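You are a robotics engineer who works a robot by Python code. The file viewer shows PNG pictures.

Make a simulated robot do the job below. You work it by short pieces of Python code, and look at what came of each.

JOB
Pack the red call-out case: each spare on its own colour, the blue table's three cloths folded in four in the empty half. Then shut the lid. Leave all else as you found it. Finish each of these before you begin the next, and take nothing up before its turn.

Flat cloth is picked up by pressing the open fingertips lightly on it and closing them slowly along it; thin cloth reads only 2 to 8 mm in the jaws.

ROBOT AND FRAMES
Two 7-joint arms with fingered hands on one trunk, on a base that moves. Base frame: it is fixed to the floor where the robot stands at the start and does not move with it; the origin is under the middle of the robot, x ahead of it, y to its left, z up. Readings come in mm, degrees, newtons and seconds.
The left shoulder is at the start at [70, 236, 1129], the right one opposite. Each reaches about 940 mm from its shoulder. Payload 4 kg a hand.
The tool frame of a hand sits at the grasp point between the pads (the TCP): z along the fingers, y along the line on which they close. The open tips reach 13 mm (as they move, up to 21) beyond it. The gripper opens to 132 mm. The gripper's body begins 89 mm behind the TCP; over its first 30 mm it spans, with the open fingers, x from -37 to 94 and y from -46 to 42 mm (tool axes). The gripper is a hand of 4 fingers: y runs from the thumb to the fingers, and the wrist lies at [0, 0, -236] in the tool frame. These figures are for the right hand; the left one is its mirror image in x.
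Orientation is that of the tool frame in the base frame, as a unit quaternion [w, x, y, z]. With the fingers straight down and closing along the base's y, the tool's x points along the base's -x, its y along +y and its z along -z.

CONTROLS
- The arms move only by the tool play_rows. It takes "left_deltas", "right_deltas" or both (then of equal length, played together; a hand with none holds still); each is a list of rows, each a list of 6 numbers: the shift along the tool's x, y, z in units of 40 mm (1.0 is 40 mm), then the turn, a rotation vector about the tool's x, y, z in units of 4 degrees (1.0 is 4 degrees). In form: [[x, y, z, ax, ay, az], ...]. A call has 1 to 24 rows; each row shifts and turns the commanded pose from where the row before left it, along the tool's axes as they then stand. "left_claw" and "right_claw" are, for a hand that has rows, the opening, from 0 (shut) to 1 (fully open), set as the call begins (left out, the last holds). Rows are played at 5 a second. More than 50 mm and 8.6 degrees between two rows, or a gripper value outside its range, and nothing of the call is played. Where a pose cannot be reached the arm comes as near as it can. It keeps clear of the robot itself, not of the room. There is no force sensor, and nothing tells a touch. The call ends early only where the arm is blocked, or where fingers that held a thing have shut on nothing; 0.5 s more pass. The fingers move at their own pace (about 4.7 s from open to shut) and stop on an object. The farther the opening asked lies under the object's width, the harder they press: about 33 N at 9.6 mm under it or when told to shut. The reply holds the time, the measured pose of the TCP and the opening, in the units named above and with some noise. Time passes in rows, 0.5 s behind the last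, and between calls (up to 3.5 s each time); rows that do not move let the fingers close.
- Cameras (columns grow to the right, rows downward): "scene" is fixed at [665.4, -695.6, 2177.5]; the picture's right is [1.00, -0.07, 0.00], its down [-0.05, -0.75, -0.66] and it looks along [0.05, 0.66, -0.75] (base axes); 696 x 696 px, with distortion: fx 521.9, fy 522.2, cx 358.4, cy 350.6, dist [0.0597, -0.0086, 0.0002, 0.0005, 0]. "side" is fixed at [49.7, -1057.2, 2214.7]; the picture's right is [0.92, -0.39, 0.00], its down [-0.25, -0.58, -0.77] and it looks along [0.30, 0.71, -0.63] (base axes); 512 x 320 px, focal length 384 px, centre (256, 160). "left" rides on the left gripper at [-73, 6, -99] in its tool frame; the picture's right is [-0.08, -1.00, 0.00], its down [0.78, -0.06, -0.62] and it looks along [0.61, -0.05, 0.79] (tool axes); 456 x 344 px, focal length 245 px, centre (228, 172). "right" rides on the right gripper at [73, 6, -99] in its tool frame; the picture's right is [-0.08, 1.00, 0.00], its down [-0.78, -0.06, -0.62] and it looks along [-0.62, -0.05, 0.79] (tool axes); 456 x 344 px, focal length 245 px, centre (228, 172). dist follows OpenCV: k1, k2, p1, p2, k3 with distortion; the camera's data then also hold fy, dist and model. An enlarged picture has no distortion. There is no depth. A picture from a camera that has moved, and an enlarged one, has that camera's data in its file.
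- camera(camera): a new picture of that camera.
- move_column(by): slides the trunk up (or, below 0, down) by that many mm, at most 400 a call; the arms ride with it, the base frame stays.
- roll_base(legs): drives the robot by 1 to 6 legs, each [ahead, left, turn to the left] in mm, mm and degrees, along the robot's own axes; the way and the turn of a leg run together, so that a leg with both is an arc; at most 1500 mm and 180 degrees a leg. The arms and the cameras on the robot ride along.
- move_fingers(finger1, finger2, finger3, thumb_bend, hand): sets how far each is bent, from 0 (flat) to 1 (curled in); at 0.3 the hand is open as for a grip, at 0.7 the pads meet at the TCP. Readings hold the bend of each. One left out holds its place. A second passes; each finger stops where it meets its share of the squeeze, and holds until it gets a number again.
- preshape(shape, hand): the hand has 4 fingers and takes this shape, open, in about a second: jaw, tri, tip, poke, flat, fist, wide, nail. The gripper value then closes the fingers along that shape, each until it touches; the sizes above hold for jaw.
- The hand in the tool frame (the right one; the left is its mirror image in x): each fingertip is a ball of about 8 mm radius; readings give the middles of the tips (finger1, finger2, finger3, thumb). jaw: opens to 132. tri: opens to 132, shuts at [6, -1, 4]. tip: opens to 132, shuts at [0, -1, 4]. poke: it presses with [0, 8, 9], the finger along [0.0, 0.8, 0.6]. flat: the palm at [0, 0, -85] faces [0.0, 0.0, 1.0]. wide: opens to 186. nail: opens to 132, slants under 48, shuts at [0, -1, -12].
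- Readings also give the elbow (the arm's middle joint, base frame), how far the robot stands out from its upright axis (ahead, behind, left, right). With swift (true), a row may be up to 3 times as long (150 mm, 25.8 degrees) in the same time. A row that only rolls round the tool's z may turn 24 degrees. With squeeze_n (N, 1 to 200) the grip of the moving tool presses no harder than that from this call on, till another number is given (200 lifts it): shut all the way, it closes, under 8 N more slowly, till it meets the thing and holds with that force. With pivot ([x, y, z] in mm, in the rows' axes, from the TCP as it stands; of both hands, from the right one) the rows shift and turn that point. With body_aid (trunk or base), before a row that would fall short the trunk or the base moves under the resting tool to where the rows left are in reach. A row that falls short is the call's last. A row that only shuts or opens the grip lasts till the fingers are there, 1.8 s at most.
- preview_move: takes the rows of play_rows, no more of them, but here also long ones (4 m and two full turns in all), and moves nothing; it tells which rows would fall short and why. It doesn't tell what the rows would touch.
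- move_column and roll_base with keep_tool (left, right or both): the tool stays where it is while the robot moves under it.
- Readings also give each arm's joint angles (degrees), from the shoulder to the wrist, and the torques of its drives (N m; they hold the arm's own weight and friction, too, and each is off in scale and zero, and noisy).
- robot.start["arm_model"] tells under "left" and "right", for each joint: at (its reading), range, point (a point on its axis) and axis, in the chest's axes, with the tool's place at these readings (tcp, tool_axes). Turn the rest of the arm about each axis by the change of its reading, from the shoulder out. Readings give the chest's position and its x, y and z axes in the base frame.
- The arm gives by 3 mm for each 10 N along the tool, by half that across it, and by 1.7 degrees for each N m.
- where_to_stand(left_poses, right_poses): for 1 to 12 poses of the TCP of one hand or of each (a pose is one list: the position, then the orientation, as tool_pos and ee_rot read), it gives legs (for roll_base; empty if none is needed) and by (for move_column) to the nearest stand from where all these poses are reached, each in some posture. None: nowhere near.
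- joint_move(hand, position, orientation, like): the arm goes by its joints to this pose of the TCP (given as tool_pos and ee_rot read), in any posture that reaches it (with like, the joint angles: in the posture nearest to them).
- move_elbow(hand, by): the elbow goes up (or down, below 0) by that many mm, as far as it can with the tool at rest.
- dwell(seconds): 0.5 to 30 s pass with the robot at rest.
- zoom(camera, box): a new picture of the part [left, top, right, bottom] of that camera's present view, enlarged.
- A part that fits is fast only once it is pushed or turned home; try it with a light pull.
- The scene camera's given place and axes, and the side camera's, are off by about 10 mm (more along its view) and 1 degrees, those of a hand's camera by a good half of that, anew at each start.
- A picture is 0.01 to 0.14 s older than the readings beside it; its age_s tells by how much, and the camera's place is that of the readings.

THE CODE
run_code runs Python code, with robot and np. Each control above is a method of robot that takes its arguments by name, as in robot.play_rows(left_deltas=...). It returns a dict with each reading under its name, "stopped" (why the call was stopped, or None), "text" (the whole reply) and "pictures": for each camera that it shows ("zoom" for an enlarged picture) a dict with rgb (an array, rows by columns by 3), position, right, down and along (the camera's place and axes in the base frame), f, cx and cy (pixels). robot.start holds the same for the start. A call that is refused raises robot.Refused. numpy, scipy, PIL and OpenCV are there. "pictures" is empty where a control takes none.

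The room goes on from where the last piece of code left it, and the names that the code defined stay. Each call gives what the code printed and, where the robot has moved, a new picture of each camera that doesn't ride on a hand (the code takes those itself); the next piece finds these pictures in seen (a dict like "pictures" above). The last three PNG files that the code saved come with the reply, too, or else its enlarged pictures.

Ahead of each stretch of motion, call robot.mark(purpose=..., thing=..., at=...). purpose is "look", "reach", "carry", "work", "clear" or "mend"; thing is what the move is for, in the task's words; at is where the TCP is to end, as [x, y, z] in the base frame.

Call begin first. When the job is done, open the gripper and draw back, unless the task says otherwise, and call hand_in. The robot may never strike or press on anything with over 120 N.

Request:
begin()

```text
The code runs in /workdir/runs/start0.
time: 0.0
left_tool_pos: [410.1, -2.3, 1249.0]
left_ee_rot: [0.001, -0.001, 1.0, 0.0]
left_width: 131.8
left_shape: jaw
left_bend: [0.3, 0.3, 0.3, 0.3]
left_fingertips: [[-23.0, 73.3, 4.8], [-0.4, 73.9, 4.1], [22.6, 74.4, 5.8], [0.2, -75.8, 4.4]]
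left_joint angles: [169.9, -6.6, -131.6, 78.9, -77.2, 86.6, -118.5]
left_joint torques: [9.74, 7.38, -0.6, -7.78, 0.06, 0.09, -0.2]
left_elbow: [150.1, 172.2, 1462.1]
right_tool_pos: [474.2, -501.2, 1112.9]
right_ee_rot: [-0.004, 0.0, 1.0, 0.002]
right_width: 132.0
right_shape: jaw
right_bend: [0.3, 0.3, 0.3, 0.3]
right_fingertips: [[23.4, 74.0, 5.0], [-0.7, 73.3, 5.1], [-22.2, 73.8, 4.6], [0.5, -75.0, 4.1]]
right_joint angles: [-16.2, 146.0, 7.3, 82.2, -80.8, 54.9, 9.2]
right_joint torques: [14.21, 11.31, 5.64, -5.25, 0.14, 0.09, 0.07]
right_elbow: [180.8, -426.1, 1399.0]
trunk travel left (down, up): [-608.0, 332.0]
robot x, y, heading: [-1.8, 0.3, 0.1]
stands out: [520.0, 290.0, 300.0, 590.0]
chest position: [2.9, -2.0, 1128.1]
chest axes: [[1.0, 0.0, -0.0026], [0.0, 1.0, 0.0017], [0.0026, -0.0017, 1.0]]
at 0 s; pictures: scene, side
```

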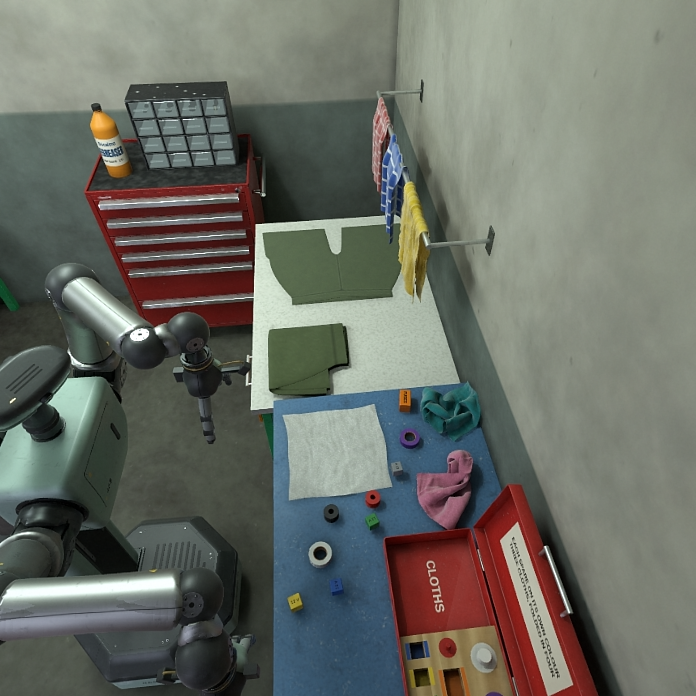

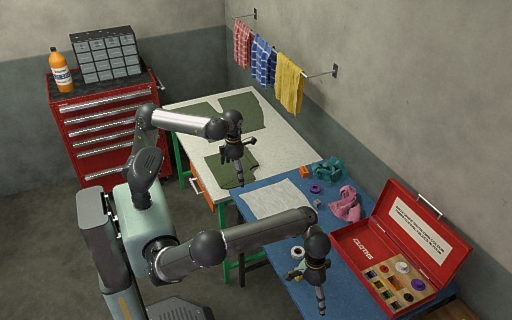

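```python
from PIL import Image
import cv2, json
def sv(p,name):
    Image.fromarray(p['rgb']).save(name)
print(robot.start.keys())
for k,v in robot.start['pictures'].items():
    print(k,{a:b for a,b in v.items() if a!='rgb'})
print(robot.start['arm_model'])
r=robot.zoom(camera='scene',box=[260,370,520,630]); sv(r['pictures']['zoom'],'a.png'); print({a:b for a,b in r['pictures']['zoom'].items() if a!='rgb'}, r['pictures']['zoom']['rgb'].shape)
r=robot.zoom(camera='scene',box=[370,476,590,696]); sv(r['pictures']['zoom'],'b.png')
r=robot.zoom(camera='side',box=[320,170,490,320]); sv(r['pictures']['zoom'],'c.png')
```

```text
dict_keys(['stopped', 'text', 'time', 'left_tool_pos', 'left_ee_rot', 'left_width', 'left_shape', 'left_bend', 'left_fingertips', 'left_joint angles', 'left_joint torques', 'left_elbow', 'right_tool_pos', 'right_ee_rot', 'right_width', 'right_shape', 'right_bend', 'right_fingertips', 'right_joint angles', 'right_joint torques', 'right_elbow', 'trunk travel left (down, up)', 'robot x, y, heading', 'stands out', 'chest position', 'chest axes', 'pictures', 'arm_model'])
scene {'position': array([ 665.4, -695.6, 2177.5]), 'right': array([ 0.9976, -0.0694,  0.    ]), 'down': array([-0.0523, -0.7515, -0.6576]), 'along': array([ 0.0456,  0.656 , -0.7534]), 'f': 521.9, 'cx': 358.4, 'cy': 350.6, 'fy': 522.2, 'dist': array([ 0.0597, -0.0086,  0.0002,  0.0005,  0.    ]), 'model': 'radial', 'age_s': 0.031}
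right {'position': array([ 400.6, -496.3, 1212.3]), 'right': array([0.0765, 0.997 , 0.0043]), 'down': array([ 0.7896, -0.0632,  0.6104]), 'along': array([ 0.6089, -0.0433, -0.792 ]), 'f': 245.1, 'cx': 228.0, 'cy': 172.0, 'age_s': 0.043}
left {'position': array([ 482.9,    4.1, 1347.7]), 'right': array([ 7.930e-02, -9.969e-01, -8.000e-04]), 'down': array([-0.7862, -0.063 ,  0.6147]), 'along': array([-0.6129, -0.0481, -0.7887]), 'f': 245.1, 'cx': 228.0, 'cy': 172.0, 'age_s': 0.026}
side {'position': array([   49.7, -1057.2,  2214.7]), 'right': array([ 0.9195, -0.393 ,  0.    ]), 'down': array([-0.249 , -0.5827, -0.7736]), 'along': array([ 0.304 ,  0.7114, -0.6337]), 'f': 383.6, 'cx': 256.0, 'cy': 160.0, 'age_s': 0.046}
{'left': {'at': [169.94, -6.58, -131.63, 78.89, -77.2, 86.63, -118.48], 'range': [[-66.0, 170.0], [-23.0, 147.0], [-147.0, 147.0], [2.0, 144.0], [-84.0, 84.0], [-115.0, 115.0], [-172.0, 172.0]], 'point': [[67.1, 164.2, 0.2], [67.1, 237.5, 0.0], [84.9, 225.7, 102.0], [146.6, 174.9, 333.8], [333.1, -34.4, 363.7], [401.9, 3.0, 359.4], [402.3, 2.8, 304.4]], 'axis': [[0.0, -1.0, 0.0017], [-0.9851, 0.0003, 0.1722], [-0.171, 0.113, -0.9788], [0.7494, 0.6598, -0.0548], [-0.0446, -0.0323, -0.9985], [-0.4781, 0.8783, -0.007], [-0.007, 0.0042, 1.0]], 'slides': [False, False, False, False, False, False, False], 'tcp': [403.6, 2.0, 123.1], 'tool_axes': [[-1.0, -0.0015, -0.007], [-0.0014, 1.0, -0.0042], [0.007, -0.0042, -1.0]]}, 'right': {'at': [-16.17, 145.99, 7.34, 82.19, -80.79, 54.9, 9.19], 'range': [[-66.0, 170.0], [-23.0, 147.0], [-147.0, 147.0], [2.0, 144.0], [-84.0, 84.0], [-115.0, 115.0], [-172.0, 172.0]], 'point': [[67.1, -160.3, 0.7], [67.1, -233.6, 0.9], [91.0, -291.7, 84.0], [177.1, -424.1, 271.5], [458.9, -433.8, 270.6], [469.0, -497.2, 225.4], [468.9, -497.3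, 170.4]], 'axis': [[0.0, -1.0, 0.0017], [-0.9611, 0.0005, 0.2761], [0.2289, -0.558, 0.7976], [0.0304, 0.8231, 0.5671], [0.0944, -0.5672, 0.8181], [0.9871, 0.16, -0.003], [-0.003, -0.0004, -1.0]], 'slides': [False, False, False, False, False, False, False], 'tcp': [468.3, -497.3, -10.9], 'tool_axes': [[-1.0, -0.0004, 0.003], [-0.0004, 1.0, -0.0004], [-0.003, -0.0004, -1.0]]}}
{'position': array([ 665.4, -695.6, 2177.5]), 'right': array([ 0.9976, -0.0694,  0.    ]), 'down': array([-0.0523, -0.7515, -0.6576]), 'along': array([ 0.0456,  0.656 , -0.7534]), 'f': 1403.7, 'cx': 263.9, 'cy': -47.5, 'age_s': 0.031} (696, 696, 3)
at 0 s; pictures: a.png, b.png, c.png
```

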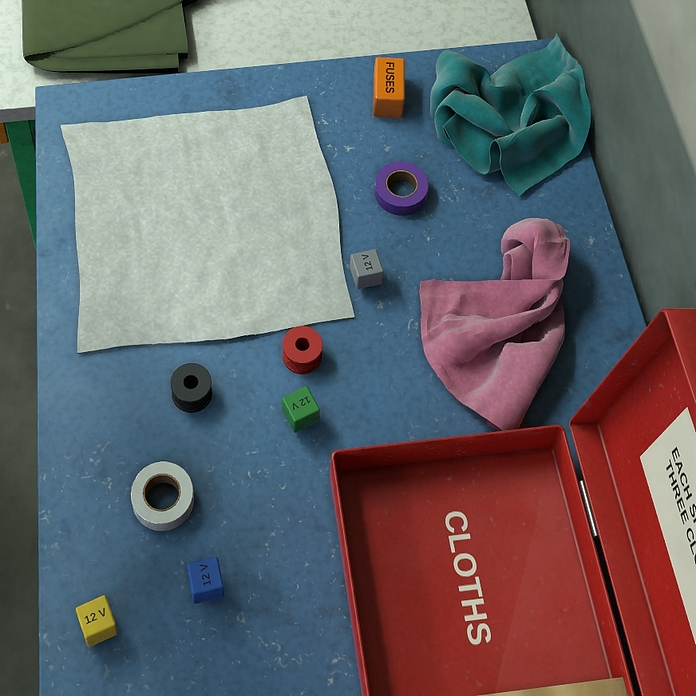

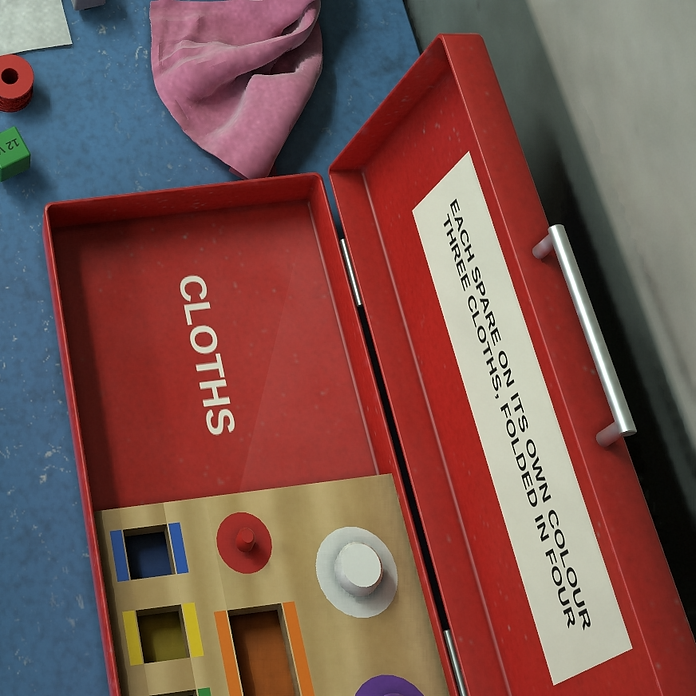

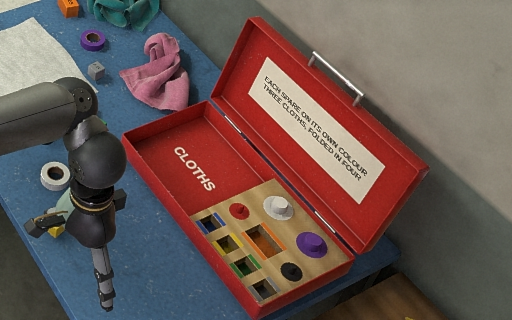

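```python
r=robot.camera(camera='right'); sv(r['pictures']['right'],'a.png'); PR0=r['pictures']['right']
r=robot.camera(camera='left'); sv(r['pictures']['left'],'b.png')
r=robot.zoom(camera='side',box=[360,240,440,320]); sv(r['pictures']['zoom'],'c.png')
```

```text
at 0 s; pictures: a.png, b.png, c.png
```

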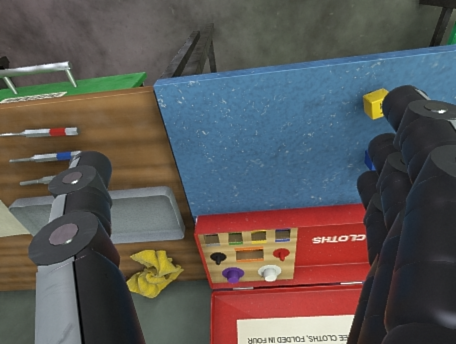

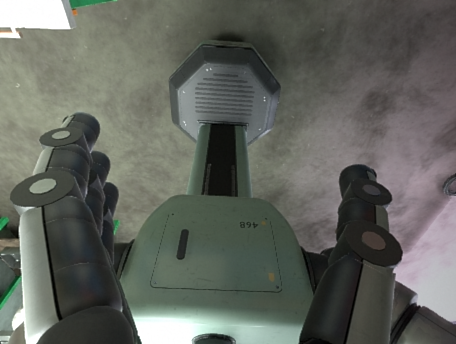

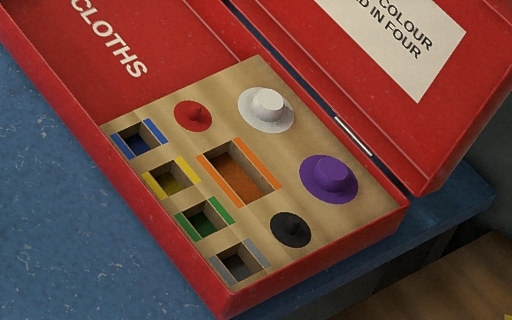

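```python
from scipy.spatial.transform import Rotation as Rot
np.set_printoptions(precision=1,suppress=True,linewidth=160)
def ray(p,u,v):
    fy=p.get('fy',p['f'])
    x=(u-p['cx'])/p['f']; y=(v-p['cy'])/fy
    if 'dist' in p and p['dist'] is not None:
        K=np.array([[p['f'],0,p['cx']],[0,fy,p['cy']],[0,0,1.]])
        x,y=cv2.undistortPoints(np.array([[[u,v]]],float),K,np.array(p['dist'],float))[0,0]
    d=np.array(p['right'])*x+np.array(p['down'])*y+np.array(p['along'])
    return np.array(p['position'],float),d/np.linalg.norm(d)
def onz(p,u,v,z):
    o,d=ray(p,u,v); return o+d*(z-o[2])/d[2]
def proj(p,P):
    q=np.array(P,float)-np.array(p['position'])
    x=q@np.array(p['right']);y=q@np.array(p['down']);z=q@np.array(p['along'])
    x=x/z;y=y/z
    if 'dist' in p and p['dist'] is not None:
        k1,k2,p1,p2,k3=p['dist']; r2=x*x+y*y; s=1+k1*r2+k2*r2*r2+k3*r2**3
        x,y=x*s+2*p1*x*y+p2*(r2+2*x*x), y*s+p1*(r2+2*y*y)+2*p2*x*y
    return np.stack([p['cx']+p['f']*x,p['cy']+p.get('fy',p['f'])*y],-1)
def tri(*obs):
    A=np.zeros((3,3));b=np.zeros(3);rs=[]
    for p,u,v in obs:
        o,d=ray(p,u,v);M=np.eye(3)-np.outer(d,d);A+=M;b+=M@o;rs.append((o,M))
    X=np.linalg.solve(A,b)
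    return X,[round(float(np.linalg.norm(M@(X-o))),1) for o,M in rs]
def zm(cam,box,name=None):
    p=robot.zoom(camera=cam,box=[int(b) for b in box])['pictures']['zoom']
    if name: sv(p,name)
    return p
def cam(c,name=None):
    p=robot.camera(camera=c)['pictures'][c]
    if name: sv(p,name)
    return p
ZR1=zm('right',[185,195,315,293],'a.png')
ZR2=zm('right',[140,30,456,268],'b.png')
ZS1=zm('side',[360,240,440,320])
ZC1=zm('scene',[385,580,501,696],'c.png')
for z in (ZR1,ZR2,ZS1,ZC1): print(z['rgb'].shape,z['f'],z['cx'],z['cy'])
```

```text
(344, 456, 3) 859.9 150.8 -80.6
(344, 456, 3) 353.7 127.0 205.2
(320, 512, 3) 1534.6 -320.0 -320.0
(696, 696, 3) 3170.6 -157.0 -1361.7
at 0 s; pictures: a.png, b.png, c.png
```

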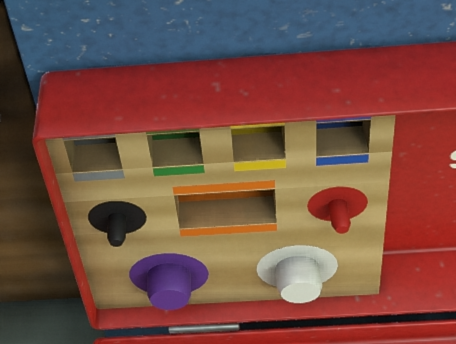

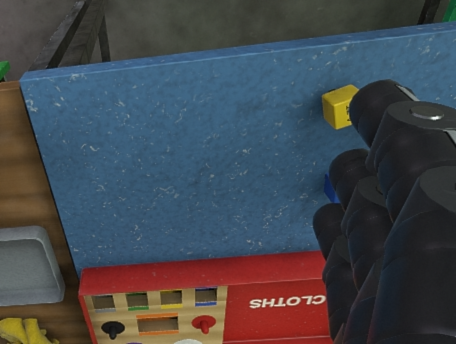

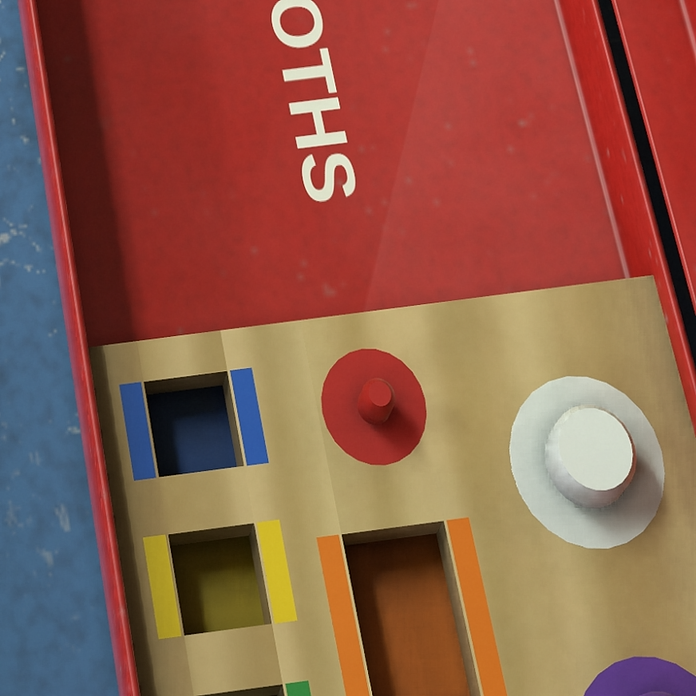

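```python
F={'redpeg':[(377,393),(200,110),(342,226)],'whitepeg':[(596,448),(268,98),(301,293)],'traycorner':[(653,276),(257,55),(380,293)],'blueA':[(252,368),(150,118),(369,162)],'blueB':[(269,462),(168,141),(317,165)]}
for k,(a,b,c) in F.items():
    print(k,tri((ZC1,*a),(ZS1,*b),(ZR1,*c)), tri((ZC1,*a),(ZR1,*c)), tri((ZS1,*b),(ZR1,*c)), tri((ZC1,*a),(ZS1,*b)))
ZS2=zm('side',[230,145,370,233],'a.png')
ZS3=zm('side',[260,200,400,288],'b.png')
ZC2=zm('scene',[275,480,415,620],'c.png')
```

```text
redpeg (array([ 877.4, -425.2,  913.5]), [12.1, 6.3, 10.7]) (array([ 874.6, -425.6,  911. ]), [10.9, 10.9]) (array([ 895.5, -412.8,  898.3]), [1.9, 1.9]) (array([ 867.6, -440. ,  942.8]), [3.7, 3.7])
whitepeg (array([ 949.3, -446.1,  915.9]), [13.9, 7.3, 8.7]) (array([ 949.2, -448.3,  911.4]), [10.9, 10.9]) (array([ 959.9, -435.8,  908. ]), [0.8, 0.8]) (array([ 937.2, -459.6,  946.4]), [7.3, 7.3])
traycorner (array([ 986.9, -388.7,  897.4]), [13.7, 6.2, 9.8]) (array([ 986.1, -390.3,  894. ]), [11.4, 11.4]) (array([ 999.8, -376.9,  887.9]), [0.9, 0.9]) (array([ 975. , -403.5,  926.3]), [6.7, 6.7])
blueA (array([ 834.3, -409.4,  900.5]), [13.8, 6.8, 10.7]) (array([ 832.7, -410.6,  896.5]), [11.7, 11.7]) (array([ 851.1, -395.2,  884.3]), [0.7, 0.7]) (array([ 825.8, -424.4,  930.4]), [6.1, 6.1])
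blueB (array([ 835.7, -439. ,  899.6]), [14.3, 7.1, 10.0]) (array([ 835. , -440.6,  894.8]), [11.7, 11.7]) (array([ 849.4, -426.7,  886.5]), [0.3, 0.3]) (array([ 826.8, -453.1,  929.7]), [7.0, 7.0])
at 0 s; pictures: a.png, b.png, c.png
```

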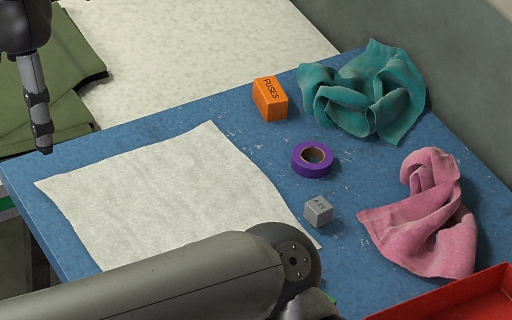

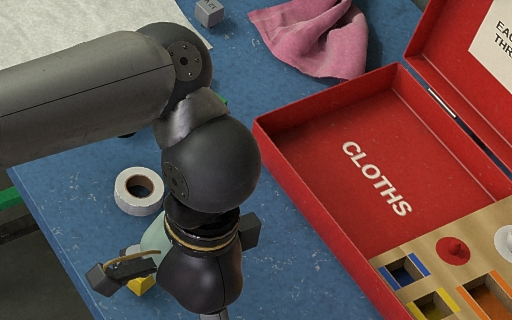

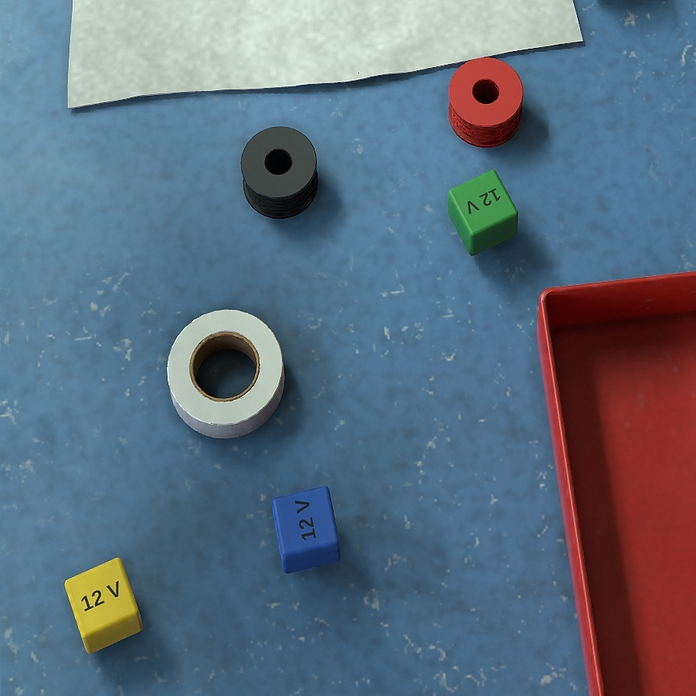

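```python
import time
ZC3=zm('scene',[120,300,270,450],'a.png')
ZS4=zm('side',[270,257,370,320],'b.png')
ZS5=zm('side',[180,115,300,190],'c.png')
S=robot.start
def Rq(q): return Rot.from_quat([q[1],q[2],q[3],q[0]]).as_matrix()
for h in ('left','right'):
    R=Rq(S[h+'_ee_rot']); P=np.array(S[h+'_tool_pos'])
    T=np.array(S[h+'_fingertips'])@R.T+P
    print(h,T)
    print(proj(ZC3,T),proj(ZS4,T),proj(ZS5,T))
```

```text
left [[ 433.    71.  1244.2]
 [ 410.4   71.6 1244.9]
 [ 387.4   72.1 1243.2]
 [ 410.1  -78.1 1244.6]]
[[522.4 336. ]
 [475.8 336.8]
 [429.4 340.8]
 [442.2 595.8]] [[-184.7 -495.4]
 [-212.  -489.3]
 [-239.8 -480.5]
 [-142.4 -369. ]] [[227.2 189.7]
 [204.3 194.9]
 [180.9 202.2]
 [262.7 295.9]]
right [[ 450.8 -427.2 1108.4]
 [ 474.9 -427.9 1108.1]
 [ 496.4 -427.4 1108.4]
 [ 473.7 -576.2 1108.5]]
[[ 519.8 1516.9]
 [ 580.6 1514.4]
 [ 634.6 1508.8]
 [ 547.6 1966.3]] [[116.7 103.4]
 [149.8  92. ]
 [178.4  80. ]
 [264.7 288.6]] [[480.3 692.7]
 [508.2 683.1]
 [532.2 673.1]
 [604.7 848.2]]
at 0 s; pictures: a.png, b.png, c.png
```

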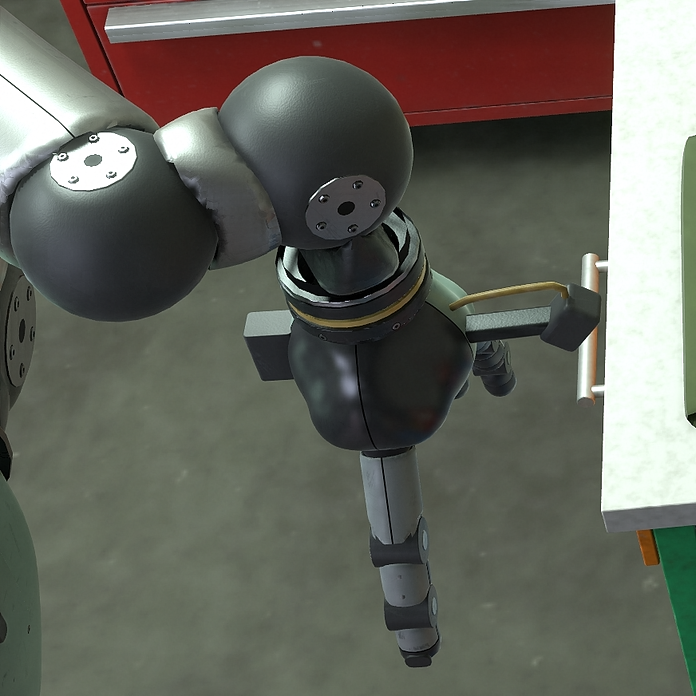

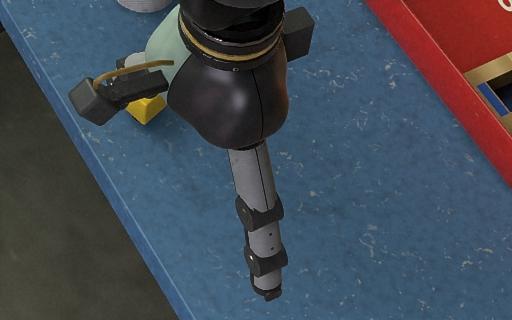

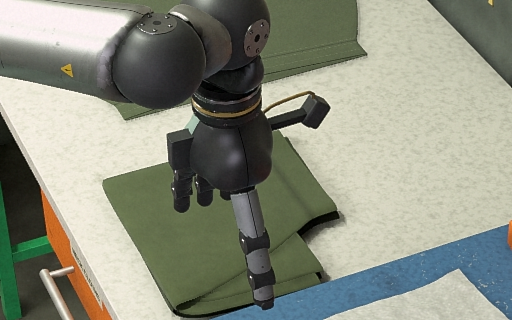

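```python
from scipy.optimize import least_squares
CORR={c:np.zeros(6) for c in ('scene','side','left','right')}
def corr(p,c,x=None):
    x=CORR[c] if x is None else x
    Rc=np.array([p['right'],p['down'],p['along']],float).T
    u,s,vt=np.linalg.svd(Rc);Rc=u@vt
    R2=Rc@Rot.from_rotvec(np.radians(x[3:])).as_matrix()
    q=dict(p); q['position']=np.array(p['position'])+Rc@x[:3]; q['right'],q['down'],q['along']=R2.T
    return q
OBS=[] # (cam,pic,name,u,v,sigma_px)
KNOWN={}
def ob(c,p,name,u,v,s=1.5): OBS.append((c,{k:w for k,w in p.items() if k!='rgb'},name,u,v,s))
for k,(a,b,c) in F.items():
    ob('scene',ZC1,k,*a,2);ob('side',ZS1,k,*b);ob('right',ZR1,k,*c)
KNOWN['lth']=([410.1,-78.1,1244.6],3);KNOWN['lf1']=([433,71,1244.2],3);KNOWN['lf3']=([387.4,72.1,1243.2],3);KNOWN['rth']=([473.7,-576.2,1108.5],3)
ob('scene',ZC3,'lth',418,648,4);ob('side',ZS5,'lth',263,298,3);ob('scene',ZC3,'lf1',500,382,4);ob('side',ZS5,'lf3',181,204,3);ob('side',ZS4,'rth',267,288,3)
ZC0=zm('scene',[260,370,520,630])
for n,a,b in [('wc1',(61,125),(33,183)),('wc2',(307,96),(210,120)),('wc3',(355,317),(321,248)),('pinkc',(420,281),(357,214)),('tealc',(521,196),(394,147)),('tealc2',(557,35),(371,38)),('gray',(367,263),(318,205)),('purple',(402,183),(313,154))]:
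    ob('scene',ZC0,n,*a,1.5);ob('side',ZS2,n,*b,1.5)
ob('scene',ZC0,'caseNW',333,453);ob('side',ZS3,'caseNW',254,121)
ob('scene',ZC0,'caseNE',562,426);ob('side',ZS3,'caseNE',397,63)
ob('scene',ZC0,'white',162,491);ob('side',ZS3,'white',139,186)
ob('right',ZR1,'caseSW',34,140,2);ob('side',ZS1,'caseSW',229,289,2)
ob('right',ZR1,'caseSE',95,328,2);ob('side',ZS1,'caseSE',409,205,2)
ob('right',ZR1,'purplepeg',170,300);ob('side',ZS1,'purplepeg',335,173)
PLANE={'wc1':2,'wc2':2,'wc3':2}
def BA(verbose=True):
    names=sorted({o[2] for o in OBS}); idx={n:i for i,n in enumerate(names)}
    X0=[]
    for n in names:
        if n in KNOWN: X0.append(KNOWN[n][0])
        else: X0.append(tri(*[(corr(o[1],o[0]),o[3],o[4]) for o in OBS if o[2]==n])[0])
    cams=list(CORR)
    pri={'scene':[8,8,12,.8,.8,.8],'side':[8,8,12,.8,.8,.8],'left':[4,4,5,.5,.5,.5],'right':[4,4,5,.5,.5,.5]}
    def f(x):
        C={c:x[6*i:6*i+6] for i,c in enumerate(cams)}; X=x[25:].reshape(-1,3); r=[]
        for c,p,n,u,v,s in OBS: r+=list((proj(corr(p,c,C[c]),X[idx[n]])-[u,v])/s)
        for c in cams: r+=list(C[c]/pri[c])
        for n,(P,s) in KNOWN.items():
            if n in idx: r+=list((X[idx[n]]-P)/s)
        for n,h in PLANE.items():
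            if n in idx: r.append((X[idx[n]][2]-h-x[24])/1.0)
        return np.array(r)
    x0=np.r_[np.concatenate([CORR[c] for c in cams]),860,np.ravel(X0)]
    s=least_squares(f,x0,loss='soft_l1',f_scale=2)
    for i,c in enumerate(cams): CORR[c]=s.x[6*i:6*i+6]
    X=s.x[25:].reshape(-1,3); res=f(s.x)[:2*len(OBS)].reshape(-1,2)
    if verbose:
        print({c:np.round(v,2).tolist() for c,v in CORR.items()},'table',s.x[24])
        for n in names: print(n,X[idx[n]],[round(float(np.linalg.norm(res[i])),1) for i,o in enumerate(OBS) if o[2]==n])
    return {n:X[idx[n]] for n in names},s.x[24]
PTS,ZT=BA()
```

```text
{'scene': [3.28, -2.7, 1.41, 0.86, 0.32, 0.33], 'side': [-2.76, 0.73, -1.91, 0.08, 0.06, 0.12], 'left': [0.0, -0.0, 0.0, -0.0, -0.0, 0.0], 'right': [0.37, 3.96, 3.1, -0.02, -0.23, 0.03]} table 855.7045771788314
blueA [ 842.  -400.5  895.1] [0.2, 0.7, 0.4]
blueB [ 843.  -430.9  894.7] [0.3, 0.7, 0.1]
caseNE [ 991.1 -165.   900.9] [0.2, 0.2]
caseNW [ 773.7 -176.1  904.9] [0.2, 0.3]
caseSE [1003.3 -583.3  905.8] [0.1, 0.1]
caseSW [ 783.9 -589.6  913.1] [0.9, 1.8]
gray [831.4  25.4 890.9] [0.2, 0.2]
lf1 [ 432.7   70.9 1244.2] [0.1]
lf3 [ 386.8   72.3 1243.2] [0.2]
lth [ 409.2  -79.  1244.1] [0.4, 0.4]
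pinkc [887.9  15.5 861.8] [0.4, 0.6]
purple [883.6 126.7 877. ] [0.1, 0.1]
purplepeg [ 961.9 -528.   909.5] [0.9, 1.6]
redpeg [ 883.6 -416.3  910.2] [1.3, 3.3, 0.3]
rth [ 473.2 -575.8 1108.5] [0.1]
tealc [1017.1  119.8  846.1] [0.2, 0.3]
tealc2 [1095.4  315.3  878.6] [0.0, 0.1]
traycorner [ 995.9 -380.8  892.9] [0.4, 0.8, 0.3]
wc1 [510.6 245.8 857.7] [0.1, 0.1]
wc2 [794.  264.8 857.7] [0.1, 0.2]
wc3 [815.3 -17.  857.6] [0.2, 0.3]
white [ 613.8 -187.5  875.8] [0.1, 0.1]
whitepeg [ 956.9 -439.2  912. ] [0.4, 1.7, 0.6]
at 0 s; pictures: 018_zoom.png
```

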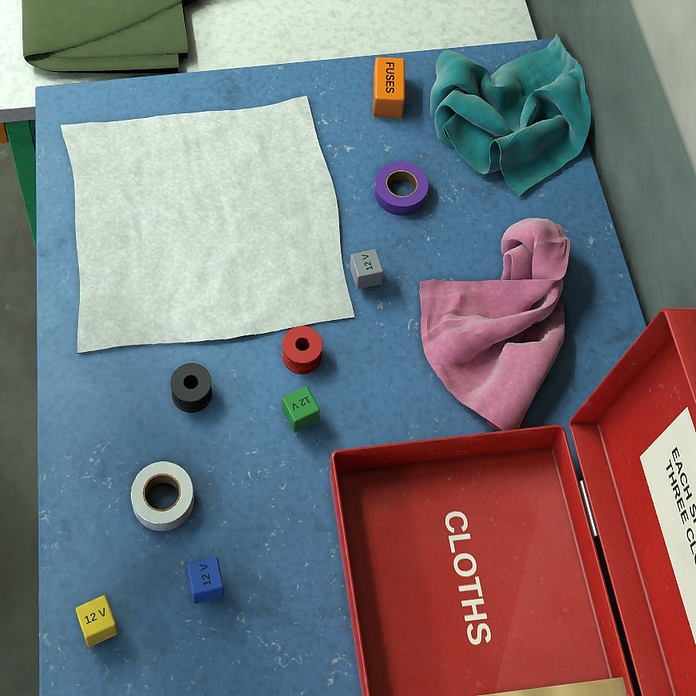

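```python
c0=corr(ZC0,'scene');c2=corr(ZC2,'scene');s1=corr(ZS1,'side')
for n,u,v in [('tNW',36,87),('tNE',538,40),('tW',39,690),('tE',645,335),('wc4',78,352)]: print(n,onz(c0,u,v,ZT))
print('tSW',onz(corr(ZR2,'right'),21,79,ZT), 'tSE',onz(s1,497,200,ZT))
for n,pts,h in [('yellow',[(65,578),(119,557),(138,613),(83,639)],30),('blue',[(272,496),(328,486),(338,544),(281,557)],30),('green',[(448,190),(494,169),(518,213),(472,235)],30),('black',[(241,161),(316,161),(278,126),(278,197)],30),('blackhole',[(265,161),(292,161)],30),('red',[(449,91),(523,91),(486,57),(486,126)],30),('white',[(167,367),(283,367),(225,309),(225,425)],19),('whitehole',[(190,367),(260,367)],19)]:
    P=np.array([onz(c2,u,v,ZT+h) for u,v in pts]); print(n,P.mean(0),np.linalg.norm(P-np.roll(P,1,0),axis=1), np.degrees(np.arctan2(*(P[1]-P[0])[[1,0]])))
ZC4=zm('scene',[380,380,496,496],'a.png')
ZS6=zm('side',[150,190,358,320],'b.png')
ZR3=zm('right',[0,0,456,172],'c.png')
```

```text
tNW [480.1 303.4 855.7]
tNE [1078.6  327.1  855.7]
tW [ 502.5 -342.9  855.7]
tE [1107.7  -58.8  855.7]
wc4 [532.5 -32.8 855.7]
tSW [ 512.8 -610.5  855.7] tSE [1123.7 -595.5  855.7]
yellow [ 553.2 -295.6  885.7] [28.9 26.4 27.1 27.1] 16.43462366019707
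blue [ 649.8 -268.8  885.7] [28.4 27.2 27.2 27.5] 5.42600927375349
green [ 749.6 -117.4  885.7] [27.  26.7 26.7 26.6] 21.016482882227653
black [644.9 -87.1 885.7] [28.1 39.2 28.3 39.2] -4.432049522227021
blackhole [645.1 -87.1 885.7] [14.1 14.1] -4.432049522227287
red [757.1 -56.3 885.7] [27.7 39.5 27.6 39.6] -4.431380874442326
white [ 613.6 -188.2  874.7] [41.7 58.  42.3 58. ] -4.433878007839626
whitehole [ 613.6 -188.5  874.7] [35. 35.] -4.433878007839262
at 0 s; pictures: a.png, b.png, c.png
```

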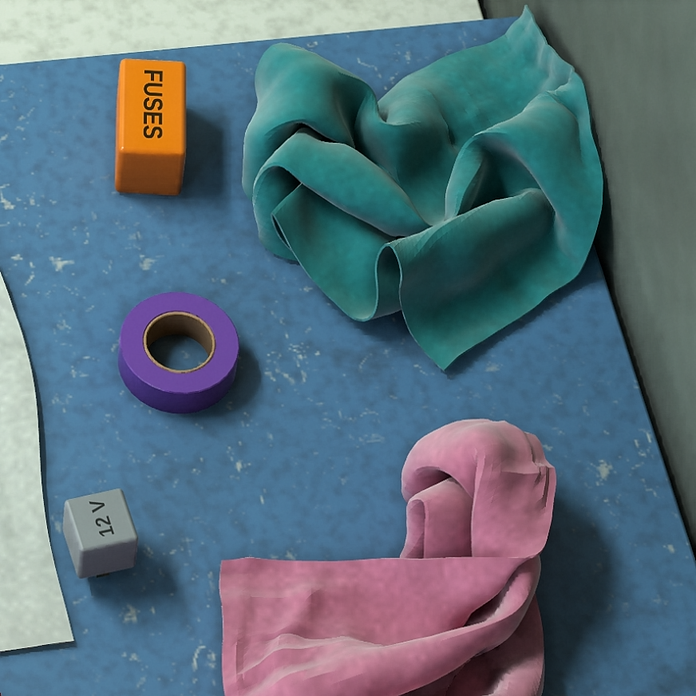

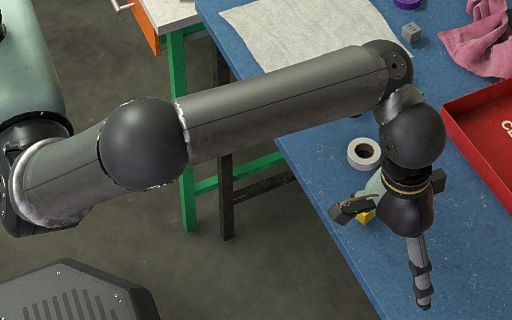

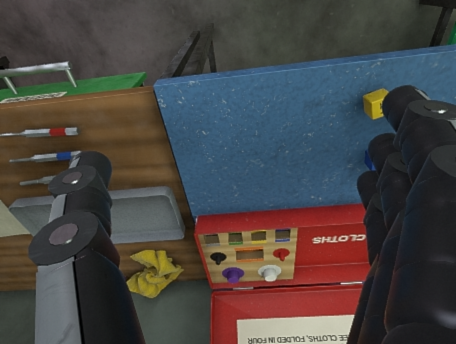

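```python
AM=robot.start['arm_model']
def fk(h,q,allp=False):
    m=AM[h]; R=np.eye(3); t=np.zeros(3); pts=[];axs=[]
    for i in range(7):
        a=np.array(m['axis'][i]);a=a/np.linalg.norm(a);p=np.array(m['point'][i])
        pts.append(R@p+t);axs.append(R@a)
        Ri=Rot.from_rotvec(a*np.radians(q[i]-m['at'][i])).as_matrix()
        t=R@(p-Ri@p)+t; R=R@Ri
    P=R@np.array(m['tcp'])+t; Rt=R@np.array(m['tool_axes']).T
    return (P,Rt,np.array(pts),np.array(axs)) if allp else (P,Rt)
def ik(h,P,R,q0,it=80,wc=0.02):
    rg=np.array(AM[h]['range']);lo,hi=rg.T;mid=(lo+hi)/2;hw=(hi-lo)/2
    q=np.array(q0,float)
    for k in range(it):
        p,r,pts,ax=fk(h,q,True)
        e=np.r_[P-p,300*Rot.from_matrix(R@r.T).as_rotvec()]
        J=np.r_[np.cross(ax,p-pts).T,300*ax.T]*np.pi/180
        n=np.linalg.norm(e)
        if n>80:e=e*80/n
        Ji=J.T@np.linalg.inv(J@J.T+0.05*np.eye(6))
        g=-((q-mid)/hw)**5*8*(k<it-10)
        q=np.clip(q+np.clip(Ji@e+(np.eye(7)-Ji@J)@g,-12,12),lo,hi)
    p,r=fk(h,q)
    return q,np.linalg.norm(P-p)+np.degrees(Rot.from_matrix(R@r.T).magnitude()),np.min(np.minimum(q-lo,hi-q))
def RD(yaw=0,tilt=0,roll=0):
    # fingers down; yaw about base z; tilt>0: tips point to tool -x side (ahead at yaw 0); roll about tool x
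    R0=np.diag([-1.,1,-1])
    return Rot.from_euler('z',yaw,degrees=True).as_matrix()@Rot.from_euler('y',-tilt,degrees=True).as_matrix()@R0@Rot.from_euler('x',roll,degrees=True).as_matrix()
print(RD(0,20)[:,2])
for h in ('left','right'):
    for q in ([0,0,0,2,0,0,0],[0,0,0,90,0,0,0],[30,30,0,80,0,0,0],[30,30,0,80,0,60,0],[30,30,0,80,30,0,0]):
        P,R,pts,ax=fk(h,q,True); print(h,q,P,np.round(R.T*100).tolist(),pts[3])
```

```text
[ 0.3  0.  -0.9]
left [0, 0, 0, 2, 0, 0, 0] [  90.3  235.7 -942.8] [[-0.0, 100.0, -0.0], [100.0, 0.0, 4.0], [4.0, -0.0, -100.0]] [  99.4  236.8 -347.1]
left [0, 0, 0, 90, 0, 0, 0] [ 694.4  236.8 -377.1] [[-0.0, 100.0, -0.0], [-0.0, 0.0, 100.0], [100.0, 0.0, 0.0]] [  99.4  236.8 -347.1]
left [30, 30, 0, 80, 0, 0, 0] [805.7 478.1 -53.7] [[-25.0, 87.0, 43.0], [-28.0, -49.0, 83.0], [93.0, 9.0, 36.0]] [ 245.4  410.7 -244.6]
left [30, 30, 0, 80, 0, 60, 0] [639.2 367.3  72.2] [[-25.0, 87.0, 43.0], [-94.0, -32.0, 10.0], [22.0, -38.0, 90.0]] [ 245.4  410.7 -244.6]
left [30, 30, 0, 80, 30, 0, 0] [727.1 610.8  -1.3] [[-68.0, 71.0, 19.0], [-28.0, -49.0, 83.0], [68.0, 51.0, 53.0]] [ 245.4  410.7 -244.6]
right [0, 0, 0, 2, 0, 0, 0] [  90.2 -235.2 -942.1] [[-0.0, 100.0, -0.0], [100.0, 0.0, 4.0], [4.0, -0.0, -100.0]] [  99.3 -234.2 -346.3]
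right [0, 0, 0, 90, 0, 0, 0] [ 694.4 -234.3 -376.2] [[-0.0, 100.0, -0.0], [-0.0, 0.0, 100.0], [100.0, 0.0, 0.0]] [  99.3 -234.2 -346.3]
right [30, 30, 0, 80, 0, 0, 0] [ 805.6 -474.5  -52.1] [[25.0, 87.0, -43.0], [-28.0, 49.0, 82.0], [93.0, -9.0, 36.0]] [ 245.2 -407.7 -243.2]
right [30, 30, 0, 80, 0, 60, 0] [ 639.2 -363.3   73.5] [[25.0, 87.0, -43.0], [-94.0, 32.0, 10.0], [22.0, 38.0, 90.0]] [ 245.2 -407.7 -243.2]
right [30, 30, 0, 80, 30, 0, 0] [ 727.  -607.1    0.8] [[68.0, 71.0, -19.0], [-28.0, 49.0, 82.0], [68.0, -51.0, 53.0]] [ 245.2 -407.7 -243.2]
at 0 s; pictures: none, as the robot has not moved
```

```python
for zc in (1130,1250,1350,1430):
    print('chest z',zc)
    for dy in (300,100,-100,-236,-450):
        row=[]
        for dx in (200,300,400,500,600,680,730):
            out=[]
            for z in (875,1000):
                q,e,m=ik('right',np.array([dx,dy,z-zc]),RD(0),[30,40,0,80,0,-60,-90],it=50)
                out.append('%3d'%m if e<2 else '  -')
            row.append('/'.join(out))
        print('%5d'%dy,'  '.join(row))
```

```text
chest z 1130
  300   -/  -    -/  -    -/  -    -/  -    -/  -    -/  -    -/  -
  100   -/  -    -/  -    -/  -    -/  -    -/  -    -/  -    -/  -
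 -100   -/  -    -/  -    -/  -    -/  -    -/  -    -/  -    4/  -
 -236   -/  -    -/  -    -/  -    -/  -    -/  -    -/  -    1/  -
 -450   -/  -    -/  -    -/  -    -/  -    -/  -    -/  -   13/  8
chest z 1250
  300   -/  -    -/  -    -/  -    -/  -    -/  -    -/  -    -/  -
  100   -/  -    -/  -    -/  -    -/  -    0/  -    -/  -    -/  -
 -100   -/  -    -/  -    -/  -    -/  -    -/  -    8/  -   13/  4
 -236   -/  -    -/  -    -/  -    -/  -    -/  -    5/  -   15/  0
 -450   -/  -    -/  -    -/  -    -/  -    0/  -   12/  -    8/ 13
chest z 1350
  300   -/  -    -/  -    -/  -    -/  -    -/  -    -/  -    -/  -
  100   2/  -    3/  -    5/  -    7/  -    0/  0    -/  -    -/  -
 -100   4/  -    3/  -    2/  -    4/  -   11/  -   14/  4    -/ 13
 -236   -/  -    5/  -    2/  -    4/  -   10/  -   20/  2   19/ 11
 -450   1/  -    2/  -    2/  -    6/  -   14/  -   27/  9    -/ 14
chest z 1430
  300   -/  -    -/  -    -/  -    -/  -    -/  -    -/  -    -/  -
  100  15/  -   15/  -   13/  -    6/  4    -/  0    -/  -    -/  -
 -100  17/  -   17/  -   15/  -   17/  -   16/  5   14/ 14    -/ 13
 -236  12/  -   19/  -   15/  -   16/  -   22/  3   24/ 13    -/ 24
 -450   0/  -   10/  -   15/  -   18/  0   29/  7    -/ 21    -/  -
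at 0 s; pictures: none, as the robot has not moved
```

```python
rng=np.random.default_rng(0)
def sols(h,P,R,n=14):
    rg=np.array(AM[h]['range']);out=[]
    for i in range(n):
        q,e,m=ik(h,P,R,rng.uniform(rg[:,0],rg[:,1])*0.8+0.2*rg.mean(1),it=70)
        if e<1.5 and not any(np.abs(q-o[1]).max()<25 for o in out): out.append((m,q))
    return sorted(out,key=lambda o:-o[0])
t0=time.time()
for zc in (1130,1280,1430):
    for P in ([300,-150,875],[550,-150,875],[550,-150,1000],[650,-400,950]):
        print(zc,P)
        for m,q in sols('right',np.array(P)-[0,0,zc],RD(0))[:3]:
            print('    %.0f'%m,np.round(q),'elbow',np.round(fk('right',q,True)[2][3]))
print(time.time()-t0)
```

```text
1130 [300, -150, 875]
1130 [550, -150, 875]
    13 [ 116.   26. -119.   96.  -71.   21.   68.] elbow [ 365. -360.  129.]
1130 [550, -150, 1000]
    11 [ 132.   22. -124.   93.  -73.   38.   65.] elbow [ 323. -339.  212.]
1130 [650, -400, 950]
    13 [120.   2. 134.  59.  67.  48. 122.] elbow [ 377. -266.  157.]
    2 [ 118.   28. -135.   51.  -82.   38.   15.] elbow [ 357. -380.  129.]
1280 [300, -150, 875]
    5 [ 105.   27. -131.  139.  -57.  -15.  102.] elbow [ 381. -373.   63.]
1280 [550, -150, 875]
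    15 [  93.   27. -112.   89.  -69.    3.   62.] elbow [ 391. -363.    6.]
1280 [550, -150, 1000]
    14 [ 112.   26. -118.   96.  -70.   18.   68.] elbow [ 372. -362.  110.]
1280 [650, -400, 950]
    19 [103.  -2. 127.  58.  65.  30. 122.] elbow [ 410. -249.   61.]
    7 [  98.   35. -117.   52.  -77.   19.   17.] elbow [ 367. -409.   31.]
1430 [300, -150, 875]
    18 [-24.  -1.  -7. 120. -29. -97. -55.] elbow [ -44. -224. -330.]
    16 [-14.  19. -38. 119.  45. -99. -94.] elbow [  10. -330. -329.]
    16 [  60.   38. -106.  117.  -68.  -37.   76.] elbow [ 316. -423. -153.]
1430 [550, -150, 875]
    19 [ 17.  -4.  -4.  78. -21. -96. -64.] elbow [ 199. -210. -321.]
    19 [  19.   -3.  -18.   76.   37.  -96. -109.] elbow [ 207. -209. -317.]
    19 [  70.   22. -102.   69.  -65.  -10.   46.] elbow [ 378. -337. -120.]
1430 [550, -150, 1000]
    15 [  89.   26. -110.   86.  -69.    1.   60.] elbow [ 391. -361.  -15.]
    0 [  20.   -5.   -6.   94.   -6. -115.  -77.] elbow [ 214. -199. -313.]
    0 [  22.    2.  -19.   93.   22. -115.  -93.] elbow [ 225. -237. -310.]
1430 [650, -400, 950]
    20 [ 82.   4. 123.  36.  64.  20. 133.] elbow [ 406. -285.  -64.]
    19 [ 50.  20.   6.  34. -65. -81. -44.] elbow [ 336. -356. -184.]
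    16 [  78.   27. -109.   31.  -68.   15.    9.] elbow [ 381. -364.  -74.]
2.148803472518921
at 0 s; pictures: none, as the robot has not moved
```

```python
sc=corr(S['pictures']['scene'],'scene');sd=corr(S['pictures']['side'],'side')
for n,a,b in [('rail near',(429,245),(303,78)),('rail wall',(490,240),(335,70)),('rail far',(379,93),(234,17)),('towel low',(420,301),(298,116)),('lidNfront',(521,485),(401,178)),('lidN',(510,485),(399,177)),('handleN',(546,547),(420,195)),('handleS',(570,614),(442,213))]:
    print(n,tri((sc,*a),(sd,*b)))
print('leg',onz(corr(ZS6,'side'),228,240,0), 'leg2',onz(corr(PR0,'right'),213,72,0),onz(corr(PR0,'right'),203,30,0))
SP={'yellow':[553,-296],'blue':[650,-269],'green':[750,-117],'black':[645,-87],'red':[757,-56],'white':[614,-188],'gray':[831,25],'purple':[884,127],'orange':list(onz(corr(ZC4,'scene'),152,105,ZT+35)[:2])}
TG={}
for n,u,v in [('blue',139,140),('yellow',171,178),('green',204,220),('gray',239,264),('orange',238,176),('red',193,116),('black',290,229),('white',266,110),('purple',329,179)]:
    TG[n]=onz(s1,u,v,893)[:2]
print(SP['orange'],TG)
def toch(P,R,base,zc):
    Rb=Rot.from_euler('z',base[2],degrees=True).as_matrix()
    return Rb.T@(np.array(P,float)-[base[0]+4,base[1],zc]),Rb.T@R
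QR=[93,27,-112,89,-69,3,62]
for base,zc in [((250,-130,0),1350),((280,-100,0),1350),((300,-60,8),1350),((280,-100,0),1300),((320,-40,12),1320)]:
    o=[]
    for n in SP:
        r=[]
        for P in ([*SP[n],875],[*SP[n],980],[*TG[n],905],[*TG[n],990]):
            q,e,m=ik('right',*toch(P,RD(0),base,zc),QR,it=50); r.append('%d'%m if e<2 else '-')
        o.append(n+':'+'/'.join(r))
    print(base,zc,' '.join(o))
```

```text
rail near (array([ 947.3,  444.4, 1321.8]), [2.2, 2.2])
rail wall (array([1094.4,  395.1, 1361.3]), [0.8, 0.8])
rail far (array([ 898.3, 1284.4, 1370. ]), [1.6, 1.6])
towel low (array([ 951. ,  475.2, 1083.9]), [2.6, 2.6])
lidNfront (array([1059.8, -196.4, 1154.3]), [12.4, 12.4])
lidN (array([1025.8, -212.3, 1186.3]), [13.9, 13.9])
handleN (array([1067. , -315.9, 1151.3]), [1.3, 1.3])
handleS (array([1063. , -435.8, 1165.9]), [1.9, 1.9])
leg [519.7 267.5   0. ] leg2 [ 734.  -592.2    0. ] [ 557.5 -614.9    0. ]
[np.float64(887.2227686748179), np.float64(258.8303546306058)] {'blue': array([ 818.4, -416.7]), 'yellow': array([ 821.1, -464.5]), 'green': array([ 821.8, -514. ]), 'gray': array([ 822.8, -563.6]), 'orange': array([ 882.4, -488.5]), 'red': array([ 885.6, -415.1]), 'black': array([ 890.5, -553.9]), 'white': array([ 958. , -438.5]), 'purple': array([ 961.7, -526.2])}
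(250, -130, 0) 1350 yellow:13/0/14/10 blue:15/14/15/11 green:15/16/14/10 black:15/17/14/9 red:14/15/14/11 white:16/17/3/13 gray:-/-/14/9 purple:-/-/-/- orange:-/-/14/10
(280, -100, 0) 1350 yellow:8/-/14/9 blue:15/12/14/10 green:16/17/14/8 black:16/18/14/9 red:15/16/14/11 white:15/10/14/9 gray:1/6/14/8 purple:-/-/6/12 orange:-/-/14/10
(300, -60, 8) 1350 yellow:1/-/14/5 blue:13/1/14/6 green:16/15/14/4 black:15/12/14/6 red:16/16/14/8 white:11/-/14/9 gray:15/15/15/3 purple:-/0/14/7 orange:-/-/14/6
(280, -100, 0) 1300 yellow:1/-/11/7 blue:14/8/12/8 green:16/17/11/6 black:17/19/11/6 red:16/17/12/9 white:15/7/11/7 gray:4/6/10/4 purple:-/-/14/8 orange:-/-/11/7
(320, -40, 12) 1320 yellow:-/-/11/- blue:4/-/10/- green:14/13/11/- black:13/2/11/0 red:15/15/11/2 white:1/-/12/5 gray:15/16/12/- purple:12/13/11/4 orange:-/-/11/0
at 0 s; pictures: none, as the robot has not moved
```

```python
from scipy.spatial.transform import Slerp
LAST=dict(S); CMD={}
def pose(h,r=None):
    r=r or LAST
    return np.array(r[h+'_tool_pos'],float),Rq(r[h+'_ee_rot'])
def sync(hs=('left','right')):
    for h in hs: CMD[h]=pose(h)
sync()
def quat(R):
    x,y,z,w=Rot.from_matrix(R).as_quat(); return [float(w),float(x),float(y),float(z)]
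def ypr(R):
    M=R@np.diag([-1.,1,-1]); a=Rot.from_matrix(M).as_euler('ZYX',degrees=True); return np.array([a[0],-a[1],-a[2]])
def upd(r,hs=('right',),pr=True):
    LAST.update({k:v for k,v in r.items() if k!='pictures'})
    if pr:
        for h in hs:
            P,R=pose(h); print(h,P,'ypr',ypr(R),'w',LAST[h+'_width'],'q',np.round(LAST[h+'_joint angles']).astype(int).tolist(),'t',LAST['time'])
    if r.get('stopped'): print('STOPPED',r['stopped'])
    return r
def rows_of(P0,R0,poses):
    rows=[]
    for P,R in poses:
        rows.append([float(v) for v in np.r_[R0.T@(P-P0)/40,np.degrees(Rot.from_matrix(R0.T@R).as_rotvec())/4]]); P0,R0=P,R
    return rows
def dense(start,wps,blend=40):
    pts=[np.array(start[0],float)]+[np.array(w[0],float) for w in wps]; Rs=[start[1]]
    for w in wps: Rs.append(w[1] if len(w)>1 and w[1] is not None else Rs[-1])
    n=len(pts)-1; sl=Slerp(np.arange(n+1),Rot.from_matrix(np.array(Rs)))
    s=np.linspace(0,n,200*n+1); P=np.array([np.interp(s,np.arange(n+1),[p[k] for p in pts]) for k in range(3)]).T
    for i in range(1,n):
        la,lb=np.linalg.norm(pts[i]-pts[i-1]),np.linalg.norm(pts[i+1]-pts[i])
        if min(la,lb)<1e-3: continue
        fa,fb=min(blend/la,.5),min(blend/lb,.5)
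        A=pts[i]+(pts[i-1]-pts[i])*fa;B=pts[i]+(pts[i+1]-pts[i])*fb
        m=(s>=i-fa)&(s<=i+fb); t=np.interp(s[m],[i-fa,i,i+fb],[0,.5,1])[:,None]
        P[m]=(1-t)**2*A+2*t*(1-t)*pts[i]+t**2*B
    return P,sl(s)
def plan(paths,v=42,w=7.5,blend=40,ease=True,nmin=1):
    D={h:dense(CMD[h],wps,blend) for h,wps in paths.items()}
    c=None
    for h,(P,R) in D.items():
        ch=np.maximum(np.linalg.norm(np.diff(P,axis=0),axis=1)/v,np.degrees((R[:-1].inv()*R[1:]).magnitude())/w)
        c=ch if c is None else np.maximum(c,ch)
    c=np.r_[0,np.cumsum(c+1e-9)]; L=c[-1]
    N=max(nmin,int(np.ceil(L+(1.0 if ease and L>1 else 0))))
    wt=np.ones(N)
    if ease and N>=3: wt[0]=.55;wt[-1]=.45
    u=np.cumsum(wt)/wt.sum()*L
    out={}
    for h,(P,R) in D.items():
        idx=np.interp(u,c,np.arange(len(c))); sl=Slerp(np.arange(len(c)),R)
        out[h]=[(np.array([np.interp(i,np.arange(len(c)),P[:,k]) for k in range(3)]),sl(min(i,len(c)-1)).as_matrix()) for i in idx]
    return out
def play(poses,claw=None,pr=True,**kw):
    hs=list(poses); n=len(poses[hs[0]]); claw=claw or {}
    k=int(np.ceil(n/24)); cut=[round(i*n/k) for i in range(k+1)]
    for a,b in zip(cut[:-1],cut[1:]):
        args={h+'_deltas':rows_of(*CMD[h],poses[h][a:b]) for h in hs}
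        if a==0:
            for h,wd in claw.items():
                if wd is not None: args[h+'_claw']=float(np.clip(wd/132,0,1))
        r=robot.play_rows(**args,**kw); upd(r,hs,pr and b==n)
        if r.get('stopped'):
            print(r['text'][:600]); sync(hs); return r
        for h in hs: CMD[h]=poses[h][b-1]
    for h in hs:
        e=np.linalg.norm(pose(h)[0]-CMD[h][0])
        if e>2 and pr: print('  off by',h,pose(h)[0]-CMD[h][0])
    return r
def prev(poses):
    hs=list(poses); n=len(poses[hs[0]]); idx=np.unique(np.round(np.linspace(0,n-1,min(n,24))).astype(int))
    r=robot.preview_move(**{h+'_deltas':rows_of(*CMD[h],[poses[h][i] for i in idx]) for h in hs}); return r['text']
def go(h,wps,claw=None,v=42,w=7.5,blend=40,hold=0,nmin=1,**kw):
    p=plan({h:wps},v,w,blend,nmin=nmin); p[h]+=[p[h][-1]]*hold
    return play(p,{h:claw},**kw)
def grip(h,wd,n=1,**kw): return play({h:[CMD[h]]*n},{h:wd},**kw)
def mark(p,t,at): robot.mark(purpose=p,thing=t,at=[float(a) for a in at])
mark('reach','blue spare',[640,-269,1000])
r=upd(robot.move_column(by=220),('left','right'))
r=upd(robot.roll_base(legs=[[260,-150,0]]),('left','right')); print(r['text'])
sync()
```

```text
left [ 410.9   -3.2 1468.3] ypr [ 0.1  0.  -0.1] w 131.8 q [170, -6, -132, 79, -77, 86, -118] t 3.2
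right [ 474.7 -502.2 1331.9] ypr [ 0.  -0.6 -0.3] w 132.0 q [-16, 146, 8, 82, -81, 55, 9] t 3.2
left [ 674.5 -153.9 1468.3] ypr [ 0.3  0.  -0.1] w 131.8 q [170, -6, -132, 79, -77, 86, -118] t 5.9
right [ 740.5 -652.5 1332.1] ypr [ 0.3 -0.6 -0.3] w 132.0 q [-16, 146, 8, 82, -81, 55, 9] t 5.9
time: 5.9
left_tool_pos: [674.5, -153.9, 1468.3]
left_ee_rot: [0.0, -0.003, 1.0, 0.001]
left_width: 131.8
left_shape: jaw
left_bend: [0.3, 0.3, 0.3, 0.3]
left_fingertips: [[-23.0, 73.3, 4.8], [-0.4, 73.9, 4.1], [22.6, 74.4, 5.8], [0.2, -75.8, 4.4]]
left_joint angles: [170.0, -6.4, -131.5, 79.2, -76.9, 86.5, -118.1]
left_joint torques: [10.1, 7.98, -0.44, -7.56, -0.03, -0.03, -0.19]
left_elbow: [412.0, 21.8, 1683.1]
right_tool_pos: [740.5, -652.5, 1332.1]
right_ee_rot: [-0.005, -0.003, 1.0, 0.003]
right_width: 132.0
right_shape: jaw
right_bend: [0.3, 0.3, 0.3, 0.3]
right_fingertips: [[23.4, 74.0, 5.0], [-0.7, 73.3, 5.1], [-22.2, 73.8, 4.6], [0.5, -75.0, 4.1]]
right_joint angles: [-16.2, 145.8, 7.5, 82.3, -81.0, 54.8, 9.1]
right_joint torques: [14.79, 10.99, 6.06, -5.08, 0.08, 0.04, 0.11]
right_elbow: [444.9, -578.9, 1619.0]
trunk travel left (down, up): [-828.0, 112.0]
robot x, y, heading: [261.2, -159.4, 0.4]
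stands out: [520.0, 290.0, 300.0, 590.0]
chest position: [267.6, -155.6, 1348.8]
chest axes: [[1.0, 0.0044, -0.0036], [-0.0044, 1.0, 0.0025], [0.0036, -0.0025, 1.0]]
at 6 s; pictures: scene, side
```

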